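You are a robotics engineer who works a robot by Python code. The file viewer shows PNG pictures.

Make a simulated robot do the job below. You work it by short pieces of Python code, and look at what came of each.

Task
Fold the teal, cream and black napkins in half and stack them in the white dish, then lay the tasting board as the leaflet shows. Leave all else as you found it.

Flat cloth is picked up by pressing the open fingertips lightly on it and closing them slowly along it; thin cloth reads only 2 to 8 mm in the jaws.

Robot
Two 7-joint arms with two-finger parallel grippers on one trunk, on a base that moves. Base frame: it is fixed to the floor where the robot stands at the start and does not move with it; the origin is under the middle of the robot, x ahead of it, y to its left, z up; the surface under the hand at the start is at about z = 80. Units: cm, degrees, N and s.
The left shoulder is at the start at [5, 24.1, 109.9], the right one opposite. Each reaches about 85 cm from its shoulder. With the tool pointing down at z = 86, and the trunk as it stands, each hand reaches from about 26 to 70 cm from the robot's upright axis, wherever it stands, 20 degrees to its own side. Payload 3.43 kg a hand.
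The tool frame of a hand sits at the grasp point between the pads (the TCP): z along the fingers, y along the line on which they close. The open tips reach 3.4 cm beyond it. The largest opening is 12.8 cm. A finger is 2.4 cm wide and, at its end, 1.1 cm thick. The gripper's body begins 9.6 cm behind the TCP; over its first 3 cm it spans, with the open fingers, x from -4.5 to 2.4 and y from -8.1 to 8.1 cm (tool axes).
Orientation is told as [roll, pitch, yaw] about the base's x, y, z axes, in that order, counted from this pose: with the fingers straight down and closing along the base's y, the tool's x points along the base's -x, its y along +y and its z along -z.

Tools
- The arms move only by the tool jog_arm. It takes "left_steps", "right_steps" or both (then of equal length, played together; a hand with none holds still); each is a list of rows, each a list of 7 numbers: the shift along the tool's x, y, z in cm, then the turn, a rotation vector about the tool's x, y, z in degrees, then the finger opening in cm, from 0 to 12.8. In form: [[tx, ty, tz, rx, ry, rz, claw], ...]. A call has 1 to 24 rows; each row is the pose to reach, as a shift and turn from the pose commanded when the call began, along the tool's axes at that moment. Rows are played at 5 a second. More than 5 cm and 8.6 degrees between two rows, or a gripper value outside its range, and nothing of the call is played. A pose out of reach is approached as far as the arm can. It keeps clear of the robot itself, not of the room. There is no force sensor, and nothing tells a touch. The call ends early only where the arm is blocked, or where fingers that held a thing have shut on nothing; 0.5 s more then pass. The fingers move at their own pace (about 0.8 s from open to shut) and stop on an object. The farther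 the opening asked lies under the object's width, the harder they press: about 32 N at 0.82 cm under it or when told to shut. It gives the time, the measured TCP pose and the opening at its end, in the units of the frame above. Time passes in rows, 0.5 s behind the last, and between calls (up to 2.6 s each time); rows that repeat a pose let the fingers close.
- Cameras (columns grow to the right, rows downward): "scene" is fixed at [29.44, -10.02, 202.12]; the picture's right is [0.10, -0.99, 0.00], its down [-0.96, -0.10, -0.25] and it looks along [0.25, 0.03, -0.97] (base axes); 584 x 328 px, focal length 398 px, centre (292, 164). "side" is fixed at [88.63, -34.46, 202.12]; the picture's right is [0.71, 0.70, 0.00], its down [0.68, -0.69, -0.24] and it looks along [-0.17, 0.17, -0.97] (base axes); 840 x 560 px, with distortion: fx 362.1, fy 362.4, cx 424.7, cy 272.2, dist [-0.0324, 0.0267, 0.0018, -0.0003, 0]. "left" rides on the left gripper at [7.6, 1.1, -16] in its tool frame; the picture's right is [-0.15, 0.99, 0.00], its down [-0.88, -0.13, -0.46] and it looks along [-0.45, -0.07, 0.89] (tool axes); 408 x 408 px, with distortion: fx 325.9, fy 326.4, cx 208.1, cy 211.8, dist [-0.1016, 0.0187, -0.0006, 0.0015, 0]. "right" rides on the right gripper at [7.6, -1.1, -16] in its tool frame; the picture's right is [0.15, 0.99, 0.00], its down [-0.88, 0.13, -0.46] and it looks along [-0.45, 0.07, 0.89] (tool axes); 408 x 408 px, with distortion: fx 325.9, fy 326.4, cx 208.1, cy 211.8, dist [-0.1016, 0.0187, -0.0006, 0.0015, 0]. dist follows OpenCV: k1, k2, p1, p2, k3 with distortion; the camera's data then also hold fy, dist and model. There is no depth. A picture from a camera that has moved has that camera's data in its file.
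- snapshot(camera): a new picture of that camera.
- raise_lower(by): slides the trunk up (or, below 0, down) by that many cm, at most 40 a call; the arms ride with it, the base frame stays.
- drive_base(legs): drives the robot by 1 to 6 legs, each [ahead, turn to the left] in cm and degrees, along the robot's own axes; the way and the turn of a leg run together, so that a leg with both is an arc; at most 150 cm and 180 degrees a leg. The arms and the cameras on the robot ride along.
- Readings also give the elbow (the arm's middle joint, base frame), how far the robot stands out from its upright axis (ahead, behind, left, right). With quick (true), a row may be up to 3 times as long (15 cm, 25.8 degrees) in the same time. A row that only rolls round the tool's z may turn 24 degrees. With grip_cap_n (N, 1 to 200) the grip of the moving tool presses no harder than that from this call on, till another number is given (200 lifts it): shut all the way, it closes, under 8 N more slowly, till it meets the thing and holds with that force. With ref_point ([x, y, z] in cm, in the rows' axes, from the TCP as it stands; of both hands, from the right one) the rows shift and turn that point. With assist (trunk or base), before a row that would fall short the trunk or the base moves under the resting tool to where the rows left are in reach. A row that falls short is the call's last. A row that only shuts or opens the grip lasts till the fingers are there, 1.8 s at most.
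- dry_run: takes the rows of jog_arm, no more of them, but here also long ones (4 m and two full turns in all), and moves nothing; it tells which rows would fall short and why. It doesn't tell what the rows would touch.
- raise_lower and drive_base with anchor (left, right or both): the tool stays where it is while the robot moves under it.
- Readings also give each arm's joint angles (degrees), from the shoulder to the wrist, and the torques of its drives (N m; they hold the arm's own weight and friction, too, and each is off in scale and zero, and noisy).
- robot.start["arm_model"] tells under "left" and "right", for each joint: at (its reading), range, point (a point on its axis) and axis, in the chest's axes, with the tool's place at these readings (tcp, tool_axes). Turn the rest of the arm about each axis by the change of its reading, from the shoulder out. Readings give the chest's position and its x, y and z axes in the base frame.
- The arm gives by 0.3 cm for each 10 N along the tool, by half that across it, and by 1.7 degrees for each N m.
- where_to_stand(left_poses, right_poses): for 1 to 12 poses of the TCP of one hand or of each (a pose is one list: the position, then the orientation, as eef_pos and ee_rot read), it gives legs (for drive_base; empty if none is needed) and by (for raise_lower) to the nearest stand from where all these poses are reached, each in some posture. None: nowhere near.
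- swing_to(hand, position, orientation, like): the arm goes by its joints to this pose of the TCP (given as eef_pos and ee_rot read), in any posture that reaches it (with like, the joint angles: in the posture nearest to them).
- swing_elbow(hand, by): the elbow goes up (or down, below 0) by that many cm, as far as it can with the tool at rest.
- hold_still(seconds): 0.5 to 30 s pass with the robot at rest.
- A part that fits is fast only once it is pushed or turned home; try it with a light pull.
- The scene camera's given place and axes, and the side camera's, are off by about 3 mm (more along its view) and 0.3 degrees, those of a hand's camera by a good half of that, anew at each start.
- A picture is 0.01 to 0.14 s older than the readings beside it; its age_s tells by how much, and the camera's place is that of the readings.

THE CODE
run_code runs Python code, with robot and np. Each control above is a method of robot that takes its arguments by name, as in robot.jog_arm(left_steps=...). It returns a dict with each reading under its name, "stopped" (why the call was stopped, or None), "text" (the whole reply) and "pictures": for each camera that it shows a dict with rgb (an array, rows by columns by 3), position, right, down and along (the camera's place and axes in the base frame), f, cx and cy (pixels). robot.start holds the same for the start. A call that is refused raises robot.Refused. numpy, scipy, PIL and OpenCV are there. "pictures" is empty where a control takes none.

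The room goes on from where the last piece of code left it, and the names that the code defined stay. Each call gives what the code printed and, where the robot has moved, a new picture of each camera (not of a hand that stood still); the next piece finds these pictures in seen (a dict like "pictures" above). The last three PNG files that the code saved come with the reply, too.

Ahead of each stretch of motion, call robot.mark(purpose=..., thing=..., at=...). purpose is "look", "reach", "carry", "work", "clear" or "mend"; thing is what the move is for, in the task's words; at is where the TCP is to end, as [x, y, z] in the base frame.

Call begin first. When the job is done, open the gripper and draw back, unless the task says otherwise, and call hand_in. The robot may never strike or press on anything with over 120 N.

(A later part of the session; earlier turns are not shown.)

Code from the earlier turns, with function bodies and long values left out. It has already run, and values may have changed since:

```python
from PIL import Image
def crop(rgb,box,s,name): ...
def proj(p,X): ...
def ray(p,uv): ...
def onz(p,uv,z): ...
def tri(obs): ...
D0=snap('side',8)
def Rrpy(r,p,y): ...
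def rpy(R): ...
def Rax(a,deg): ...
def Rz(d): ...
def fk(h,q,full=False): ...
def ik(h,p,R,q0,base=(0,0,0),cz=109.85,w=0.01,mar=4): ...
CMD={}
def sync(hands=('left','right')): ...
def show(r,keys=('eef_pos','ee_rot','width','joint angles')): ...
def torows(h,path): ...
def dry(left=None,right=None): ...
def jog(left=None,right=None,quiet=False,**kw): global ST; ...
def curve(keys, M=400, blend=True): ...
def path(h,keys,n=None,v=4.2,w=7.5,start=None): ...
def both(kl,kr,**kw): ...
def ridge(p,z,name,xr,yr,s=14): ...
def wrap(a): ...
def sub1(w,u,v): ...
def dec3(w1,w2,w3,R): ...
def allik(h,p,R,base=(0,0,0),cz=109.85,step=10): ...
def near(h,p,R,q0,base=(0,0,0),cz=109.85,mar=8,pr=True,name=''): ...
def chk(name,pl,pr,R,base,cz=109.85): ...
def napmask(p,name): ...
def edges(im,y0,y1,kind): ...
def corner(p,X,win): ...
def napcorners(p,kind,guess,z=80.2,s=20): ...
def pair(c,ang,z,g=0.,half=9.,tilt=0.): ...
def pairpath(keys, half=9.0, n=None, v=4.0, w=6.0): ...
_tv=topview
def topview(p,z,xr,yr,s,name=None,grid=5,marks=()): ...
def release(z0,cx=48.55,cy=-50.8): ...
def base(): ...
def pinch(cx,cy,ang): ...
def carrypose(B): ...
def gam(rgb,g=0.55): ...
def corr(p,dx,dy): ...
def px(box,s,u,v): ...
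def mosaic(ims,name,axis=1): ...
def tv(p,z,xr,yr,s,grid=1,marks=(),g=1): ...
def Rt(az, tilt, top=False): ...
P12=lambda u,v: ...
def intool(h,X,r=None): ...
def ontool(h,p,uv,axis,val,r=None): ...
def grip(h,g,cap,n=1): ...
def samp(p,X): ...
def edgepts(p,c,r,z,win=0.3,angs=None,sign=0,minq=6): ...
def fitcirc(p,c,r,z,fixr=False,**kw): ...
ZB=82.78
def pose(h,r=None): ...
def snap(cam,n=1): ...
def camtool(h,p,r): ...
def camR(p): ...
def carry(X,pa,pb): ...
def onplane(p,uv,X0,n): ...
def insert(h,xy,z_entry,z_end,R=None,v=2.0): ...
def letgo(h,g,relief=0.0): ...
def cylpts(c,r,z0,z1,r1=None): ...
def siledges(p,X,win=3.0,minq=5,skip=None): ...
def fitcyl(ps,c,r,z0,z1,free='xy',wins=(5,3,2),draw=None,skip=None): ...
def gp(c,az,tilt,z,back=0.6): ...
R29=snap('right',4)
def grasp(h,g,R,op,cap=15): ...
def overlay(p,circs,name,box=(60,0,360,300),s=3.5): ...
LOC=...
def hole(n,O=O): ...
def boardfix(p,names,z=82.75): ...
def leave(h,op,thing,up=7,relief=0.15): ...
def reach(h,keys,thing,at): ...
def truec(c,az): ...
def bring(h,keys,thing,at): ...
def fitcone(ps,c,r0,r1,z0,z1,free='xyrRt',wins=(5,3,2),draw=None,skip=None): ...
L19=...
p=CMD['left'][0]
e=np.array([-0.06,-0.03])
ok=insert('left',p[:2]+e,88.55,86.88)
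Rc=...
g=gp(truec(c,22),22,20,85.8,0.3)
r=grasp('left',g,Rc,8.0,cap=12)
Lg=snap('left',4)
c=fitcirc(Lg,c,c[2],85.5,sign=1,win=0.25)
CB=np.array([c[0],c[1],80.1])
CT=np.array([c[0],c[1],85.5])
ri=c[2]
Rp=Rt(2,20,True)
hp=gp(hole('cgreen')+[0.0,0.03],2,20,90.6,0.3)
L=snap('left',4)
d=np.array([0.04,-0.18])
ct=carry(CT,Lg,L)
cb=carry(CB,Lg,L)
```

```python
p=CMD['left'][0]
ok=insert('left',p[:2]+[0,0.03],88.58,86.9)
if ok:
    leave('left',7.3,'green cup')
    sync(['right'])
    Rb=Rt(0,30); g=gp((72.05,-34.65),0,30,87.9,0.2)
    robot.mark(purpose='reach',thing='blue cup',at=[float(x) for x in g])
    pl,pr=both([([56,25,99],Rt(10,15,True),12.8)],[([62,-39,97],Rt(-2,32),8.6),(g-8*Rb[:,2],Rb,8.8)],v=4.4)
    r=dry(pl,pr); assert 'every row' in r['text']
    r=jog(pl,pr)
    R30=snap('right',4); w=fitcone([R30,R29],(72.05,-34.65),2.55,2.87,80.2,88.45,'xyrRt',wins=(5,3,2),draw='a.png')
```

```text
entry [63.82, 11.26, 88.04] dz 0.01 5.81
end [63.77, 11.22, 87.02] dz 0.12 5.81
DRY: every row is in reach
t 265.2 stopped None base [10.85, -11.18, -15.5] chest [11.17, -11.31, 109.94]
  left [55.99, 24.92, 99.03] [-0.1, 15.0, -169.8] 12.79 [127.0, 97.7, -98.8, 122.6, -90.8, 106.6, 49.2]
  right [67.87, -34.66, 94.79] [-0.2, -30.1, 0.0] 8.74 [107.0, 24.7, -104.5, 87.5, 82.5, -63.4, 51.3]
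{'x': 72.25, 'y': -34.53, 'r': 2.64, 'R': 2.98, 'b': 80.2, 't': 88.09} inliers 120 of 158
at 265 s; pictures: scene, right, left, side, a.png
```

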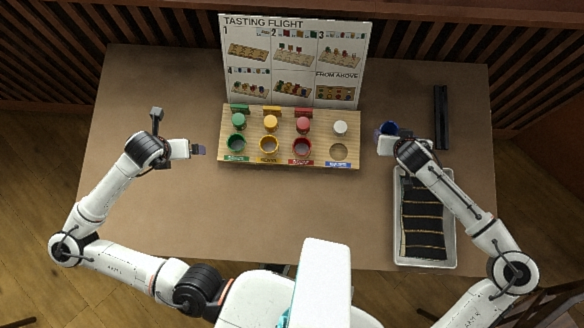

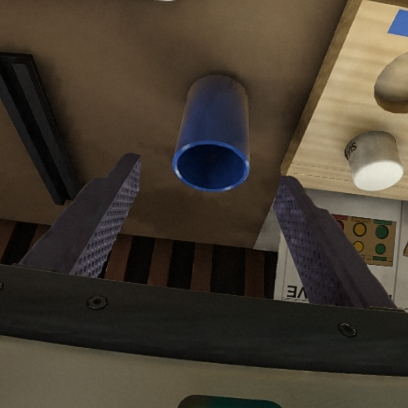

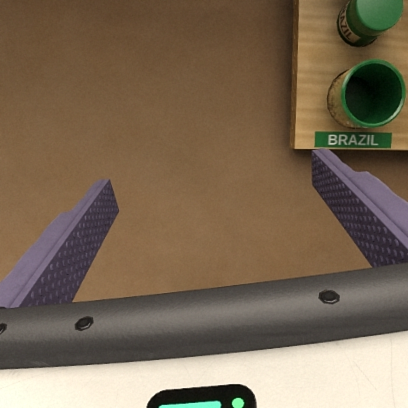

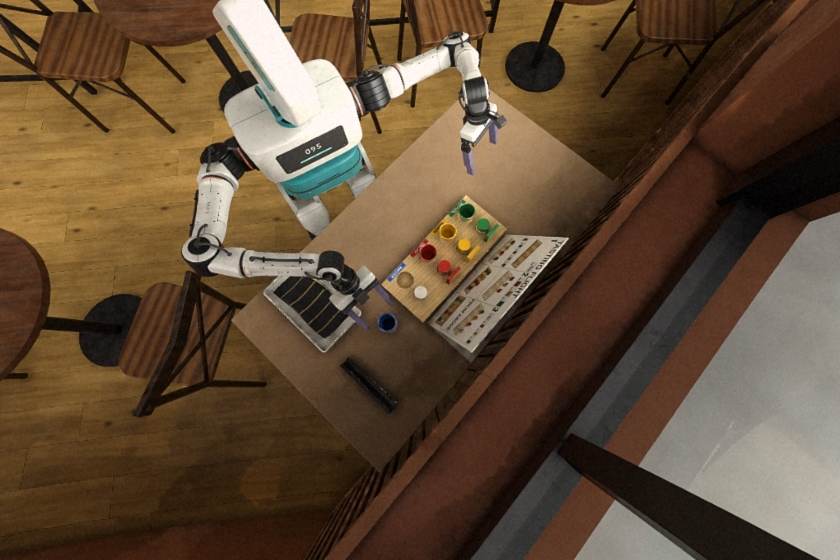

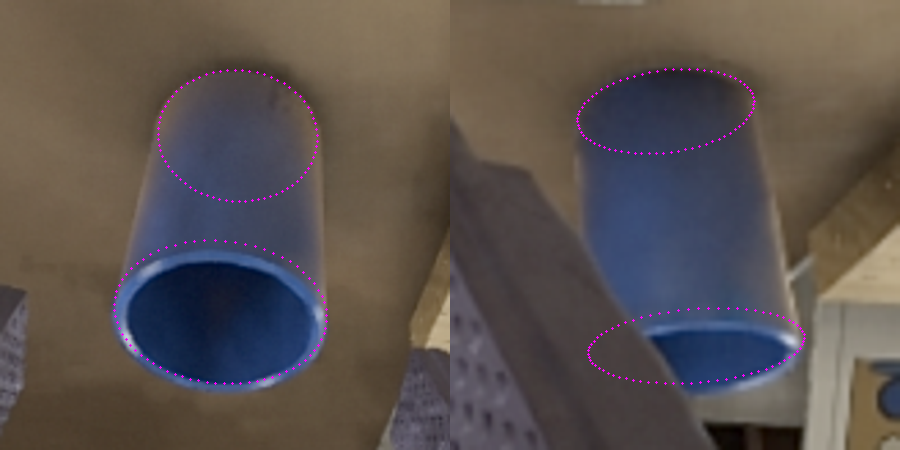

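```python
for z in (88.2,88.5,88.8):
    c0=onz(R30,(211.3,165.5),z); print(z,fitcirc(R30,c0,2.57,z,sign=1,win=0.25))
c=fitcirc(R30,onz(R30,(211.3,165.5),88.5),2.57,88.5,sign=1,win=0.25); assert np.linalg.norm(c[:2]-[72.2,-34.55])<0.4
g=gp(c,0,30,87.9,0.2)
r=grasp('right',g,Rb,8.0,cap=12); assert 5.4<r['right_width']<6.0
Rg_=snap('right',4); c2=fitcirc(Rg_,c,c[2],88.5,sign=1,win=0.3); print(c2)
w=fitcone([Rg_],c,2.66,2.94,80.2,88.5,'xy',wins=(2,1.5),draw='b.png')
CB=np.array([w['x'],w['y'],80.2]); CT=np.array([w['x'],w['y'],88.5])
Rp=Rt(2,30); hp=gp(hole('cblue')+[0.08,0.0],2,30,92.8,0.2)
bring('right',[(g+[-0.3,0.3,4.2],Rb,0),([68,-28.5,94.3],Rt(1,30),0),(hp+[0,-1.3,0.9],Rp,0),(hp,Rp,0)],'blue cup',[hp[0],hp[1],89.1])
L=snap('right',4); h=fitcirc(L,hole('cblue'),2.93,ZB,sign=1,fixr=True); cb=carry(CB,Rg_,L); print('hole',h,'foot',cb.round(2))
overlay(L,[(h,2.93,ZB),(cb,2.66,cb[2]),(cb,2.94,cb[2]+8.3)],'a.png',box=(60,0,360,300),s=3.2)
```

```text
88.2 [ 72.5  -34.52   2.62  56.  ]
88.5 [ 72.15 -34.54   2.57  56.  ]
88.8 [ 71.8  -34.56   2.52  56.  ]
t 269.1 stopped None base [10.86, -11.18, -15.5] chest [11.18, -11.31, 109.94]
  left [56.01, 24.92, 99.03] [-0.1, 15.0, -169.8] 12.79 [127.0, 97.7, -98.8, 122.6, -90.8, 106.6, 49.2]
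  right [72.0, -34.51, 87.92] [-0.3, -29.9, 0.1] 5.77 [98.9, 18.2, -107.2, 75.3, 79.6, -56.6, 47.8]
[ 72.19 -34.52   2.57  60.  ]
{'x': 72.27, 'y': -34.57, 'r': 2.66, 'R': 2.94, 'b': 80.2, 't': 88.5} inliers 55 of 69
DRY: every row is in reach
t 270.8 stopped None base [10.86, -11.18, -15.5] chest [11.18, -11.32, 109.88]
  left [56.01, 24.9, 99.04] [-0.1, 15.0, -169.9] 12.79 [127.0, 97.6, -98.7, 122.6, -90.8, 106.7, 49.2]
  right [65.25, -20.31, 92.78] [0.4, -30.1, 1.8] 5.77 [106.3, 7.6, -103.7, 88.4, 78.6, -65.7, 68.5]
hole [ 65.5  -20.29   2.93  37.  ] foot [ 65.53 -20.28  85.06]
at 271 s; pictures: scene, right, side, b.png, a.png
```

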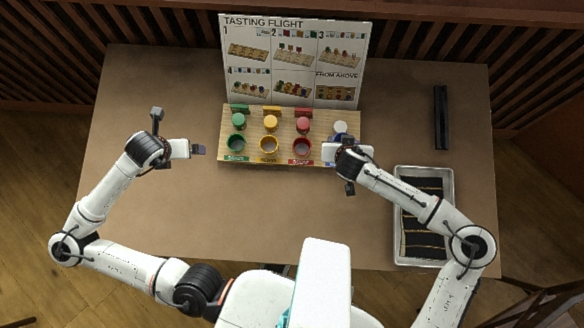

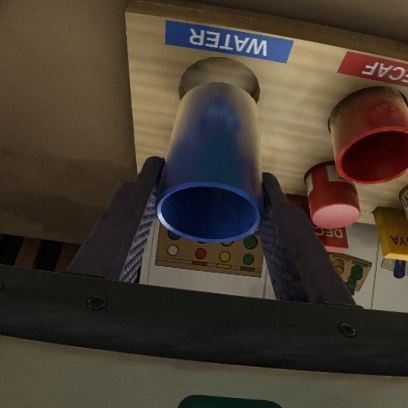

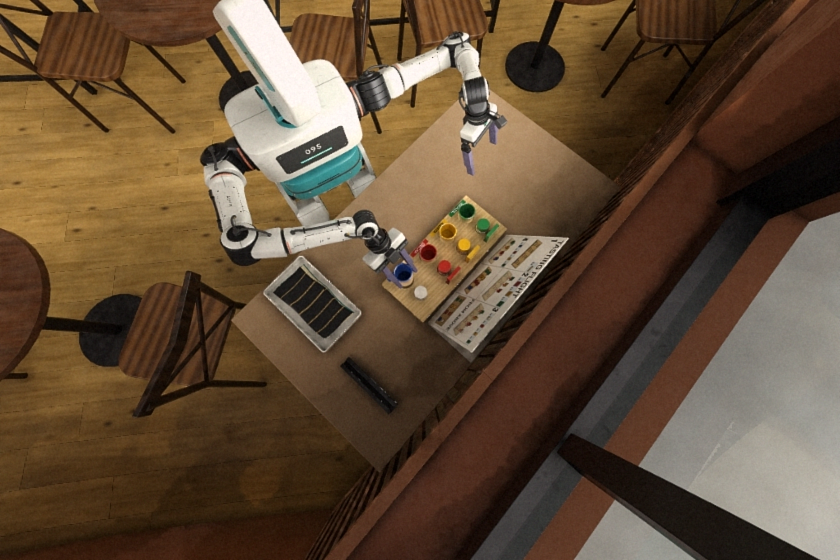

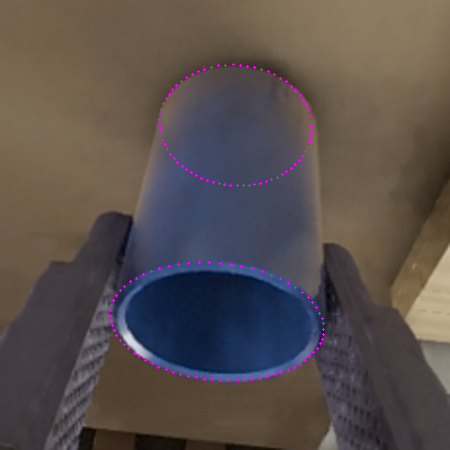

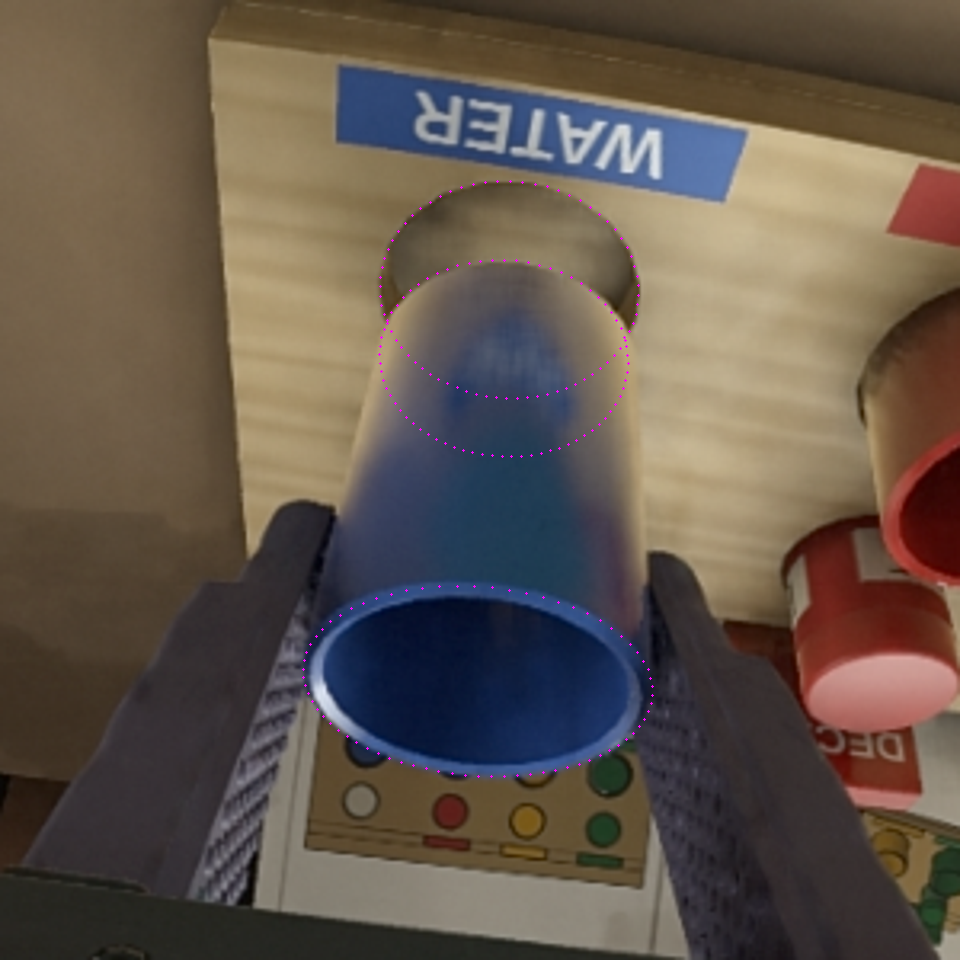

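```python
p=CMD['right'][0]
ok=insert('right',p[:2],90.66,88.98)
if ok:
    p,R,_=CMD['right']; p=p+[0,0,0.15]; robot.mark(purpose='clear',thing='blue cup',at=[52,-24,100])
    r=jog(right=[(p,R,7.6),(p,R,7.6)]+path('right',[(p-6*R[:,2],R,8.5),([52,-24,100],Rt(0,27),12.8)],start=(p,R,7.6),v=3.6))
    Rf=snap('right',4); Sf=corr(snap('scene',8),-0.42,0.28); Df=corr(snap('side',8),0.3,-0.28)
    crop(gam(Sf['rgb'],0.85),(200,5,380,180),6,'a.png'); crop(gam(Df['rgb'],0.85),(250,180,530,420),4.5,'b.png')
    Image.fromarray(gam(Rf['rgb'],0.8)[::-1,::-1]).resize((1020,1020),Image.BICUBIC).save('c.png')
```

```text
entry [65.28, -20.31, 90.1] dz -0.01 5.77
end [65.33, -20.28, 89.14] dz 0.16 5.77
t 275.3 stopped None base [10.86, -11.18, -15.5] chest [11.18, -11.31, 110.0]
  left [56.02, 24.91, 99.04] [-0.1, 15.0, -169.8] 12.79 [126.9, 97.7, -98.9, 122.7, -90.9, 106.5, 49.1]
  right [52.02, -24.01, 100.03] [0.0, -27.1, 0.2] 12.79 [119.0, 22.4, -97.0, 116.2, 89.2, -76.5, 79.8]
at 275 s; pictures: scene, right, side, a.png, b.png, c.png
```

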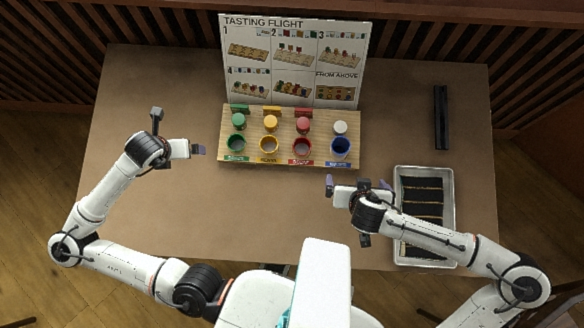

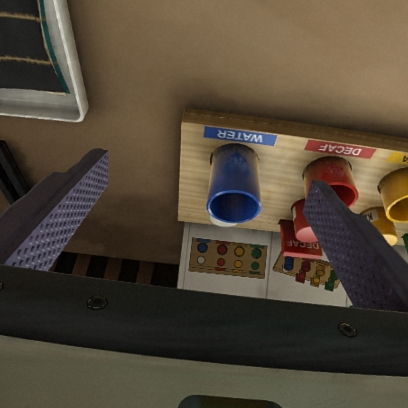

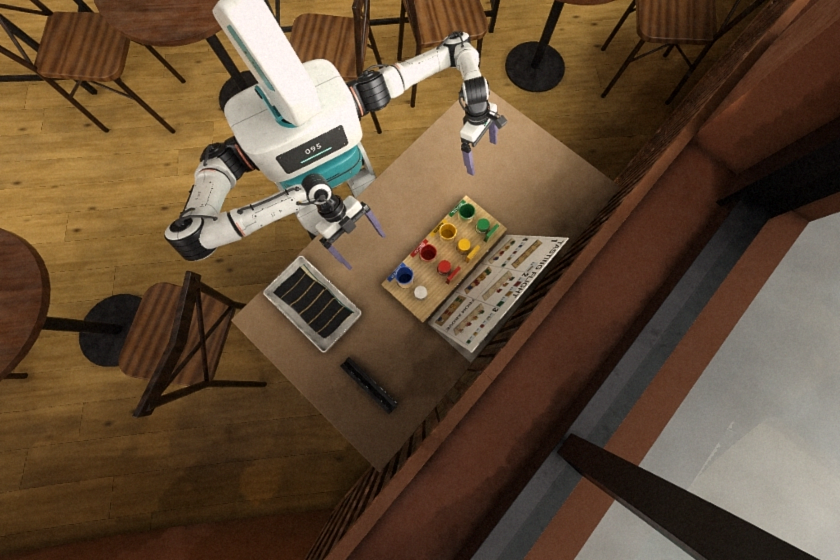

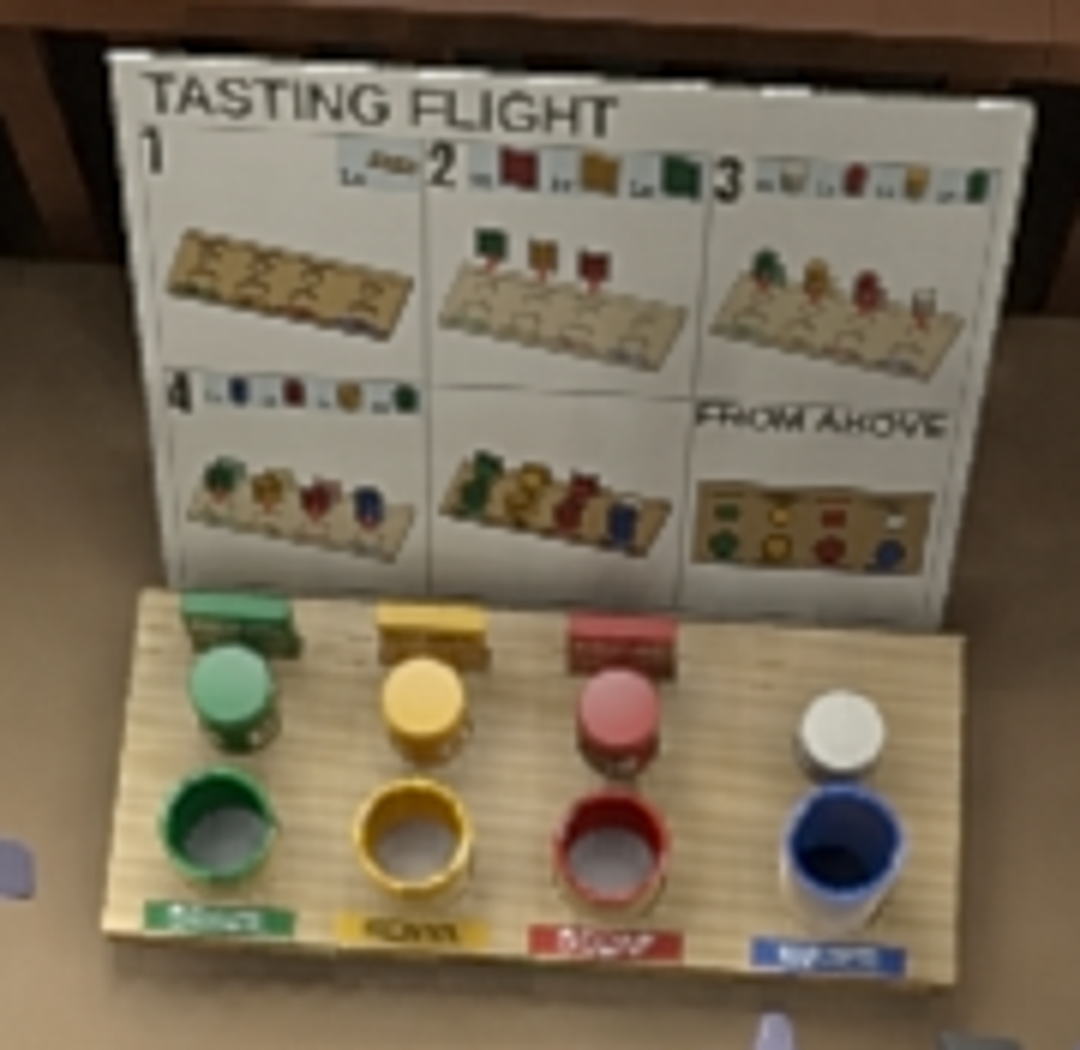

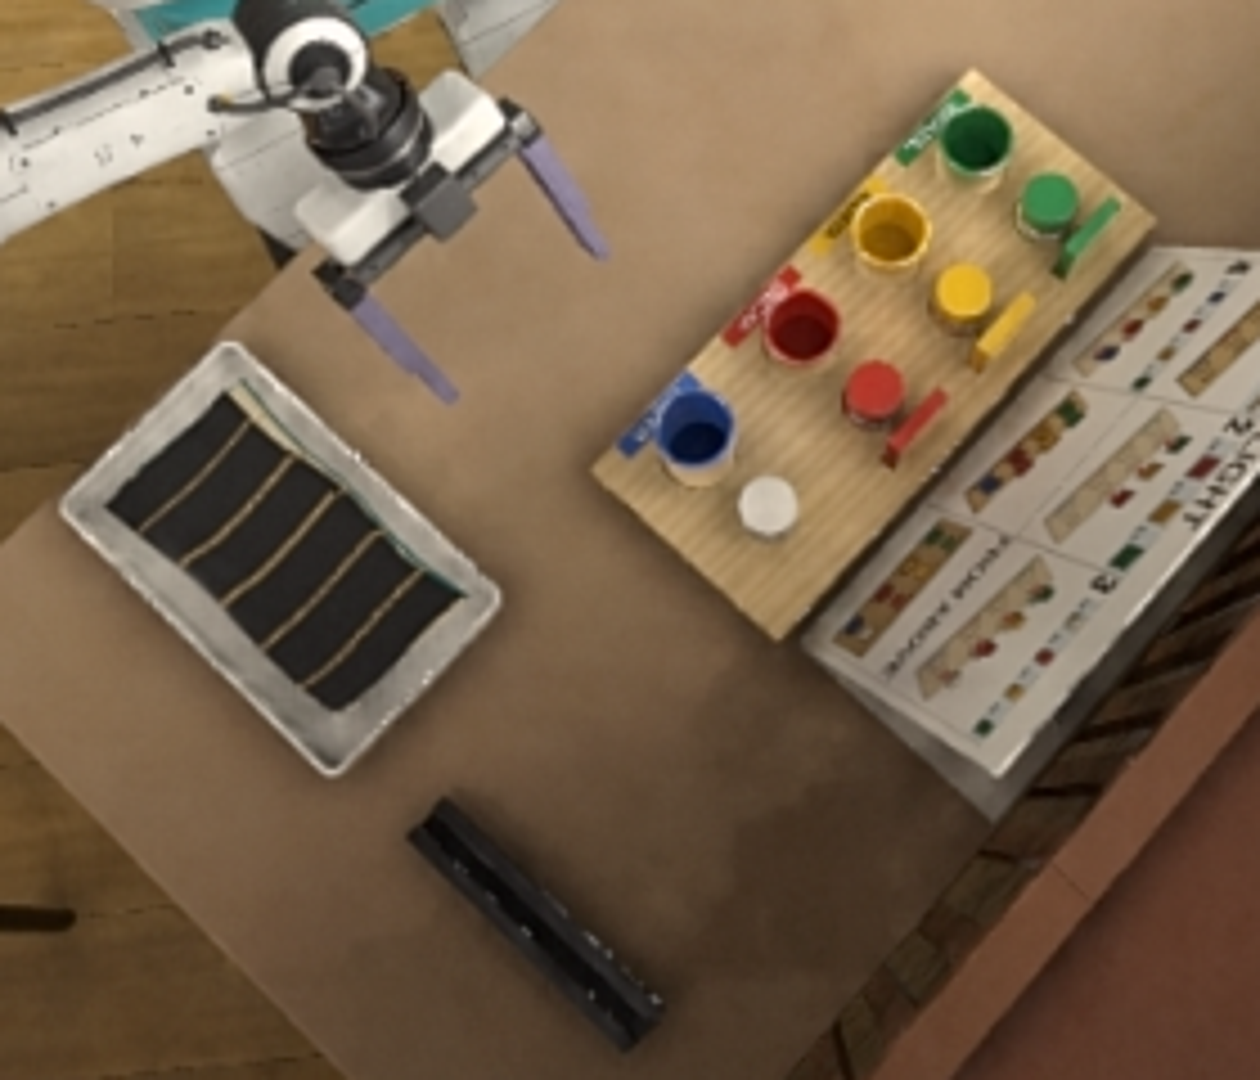

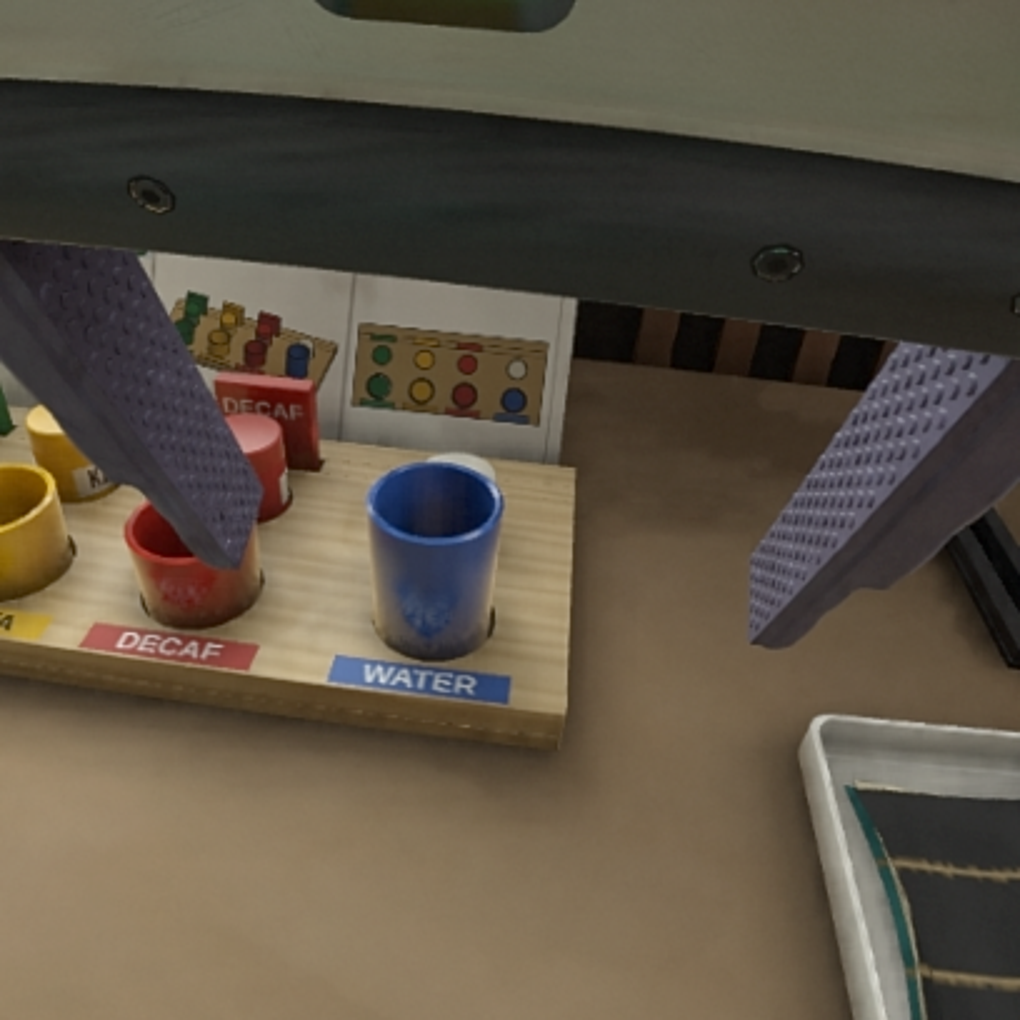

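```python
a=D0['rgb'].astype(float); b=Df['rgb'].astype(float); b=b*(a.mean((0,1))/b.mean((0,1)))
df=np.clip(np.abs(a-b).max(-1)*4,0,255).astype(np.uint8); Image.fromarray(df).resize((1260,840)).save('a.png')
_tv(dict(Df,rgb=gam(Df['rgb'],0.7)),81.3,(30,67),(-60,-35),24,'b.png')
crop(gam(R29['rgb'],0.6),(170,0,408,190),4.5,'c.png')
```

```text
at 275 s; pictures: a.png, b.png, c.png
```

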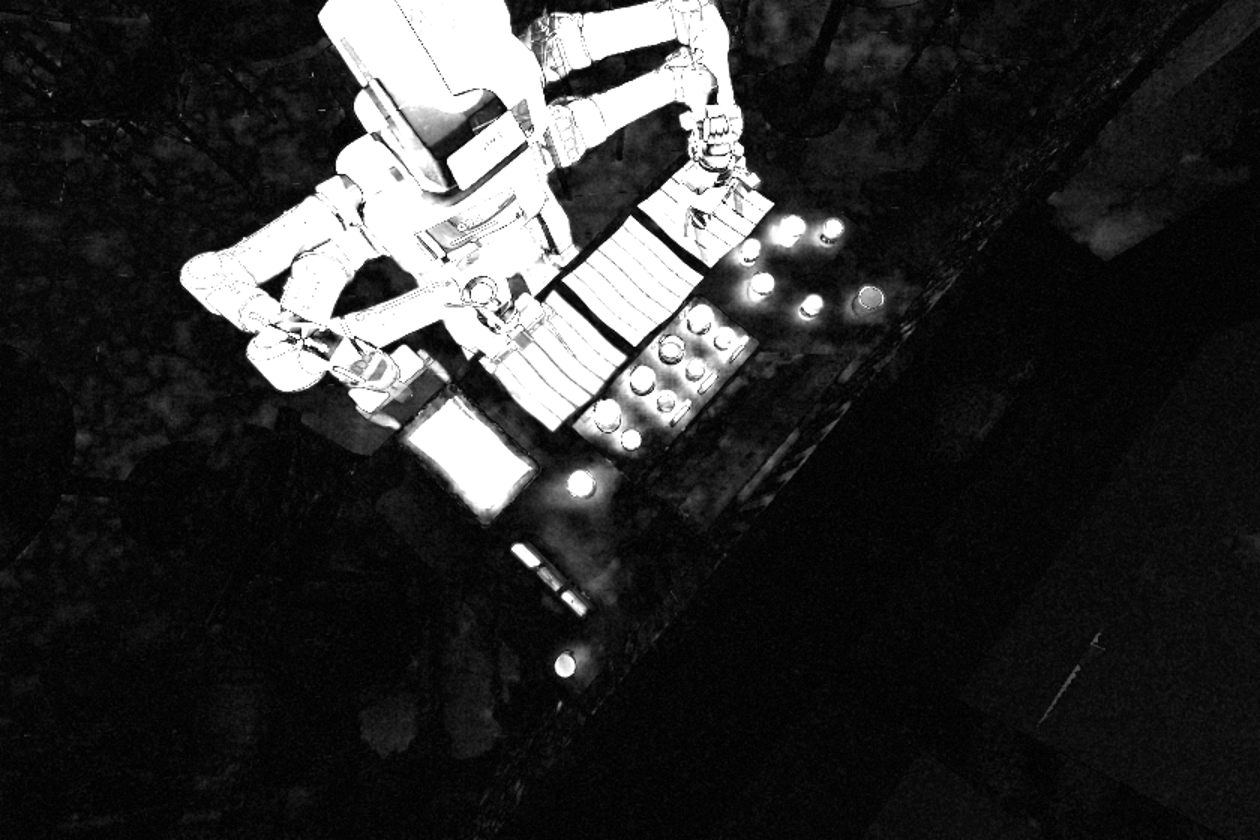

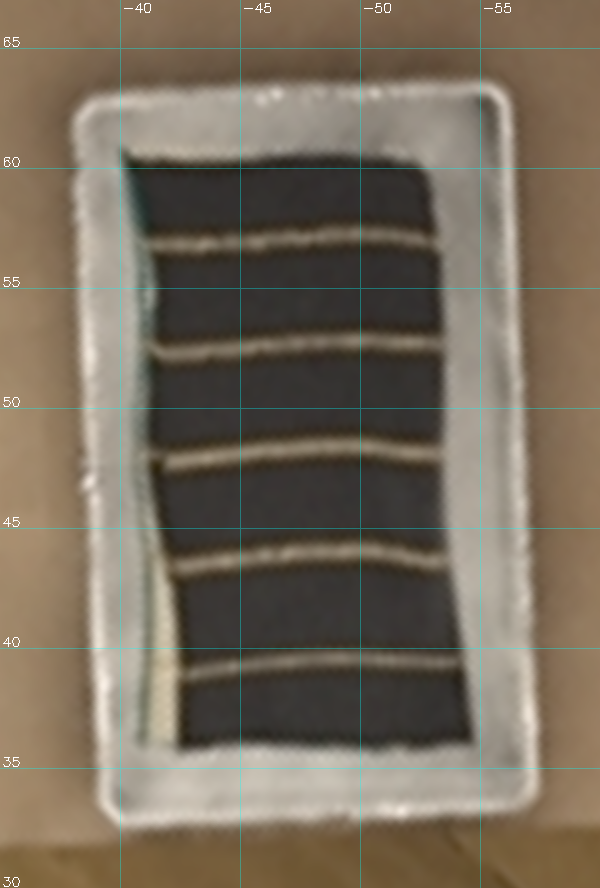

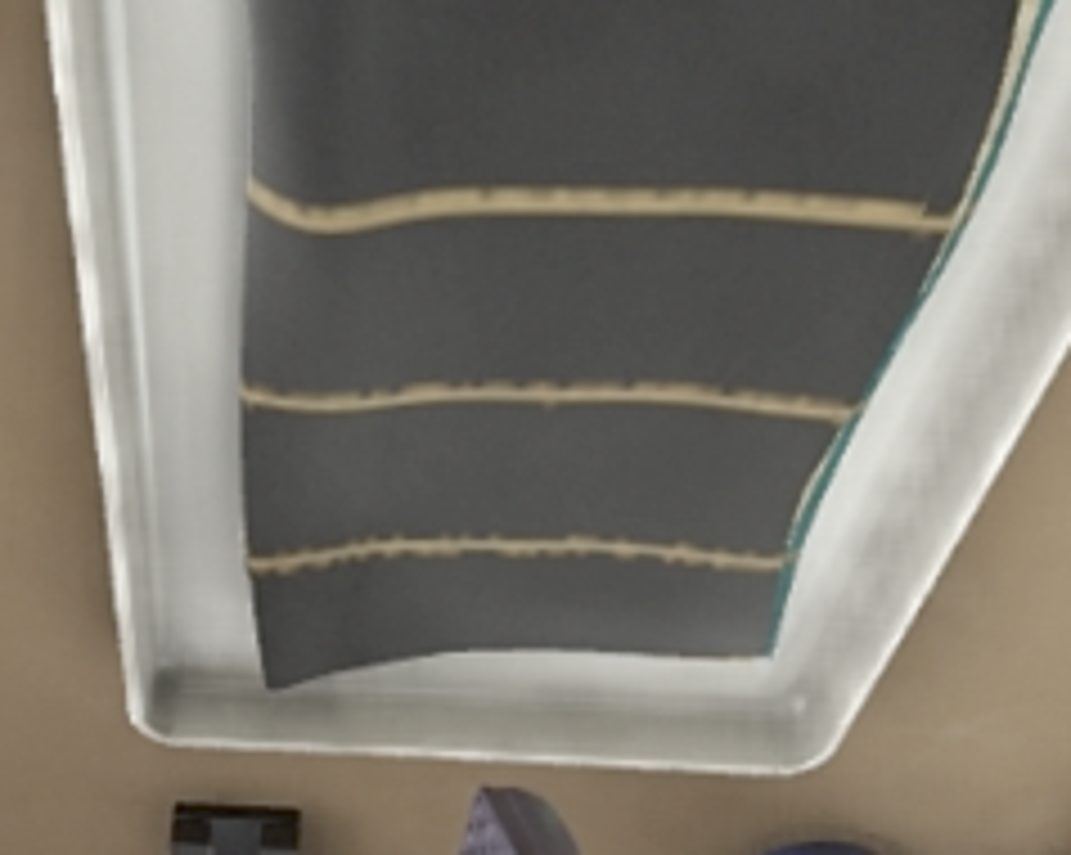

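```python
for a,b in (((270,688),(60.1,-52.7)),((250,565),(56.9,-53.3)),((243,390),(52.6,-53.5)),((318,222),(48.2,-52.3))):
    X,e=tri([(R29,px((170,0),4.5,*a)),(Df,proj(Df,[*b,81.3]))]); print(X.round(2),e)
```

```text
[ 60.5  -52.47  82.94] [array([0.1, 0. ]), array([-0.,  0.])]
[ 57.12 -53.15  82.13] [array([-0.2,  0. ]), array([ 0.1, -0. ])]
[ 52.67 -53.47  81.51] [array([0., 0.]), array([0., 0.])]
[ 48.42 -52.23  81.93] [array([ 0.3, -0. ]), array([-0. ,  0.1])]
at 275 s; pictures: none, as the robot has not moved
```

Request:
hand_in()

```text
Handed in.
```

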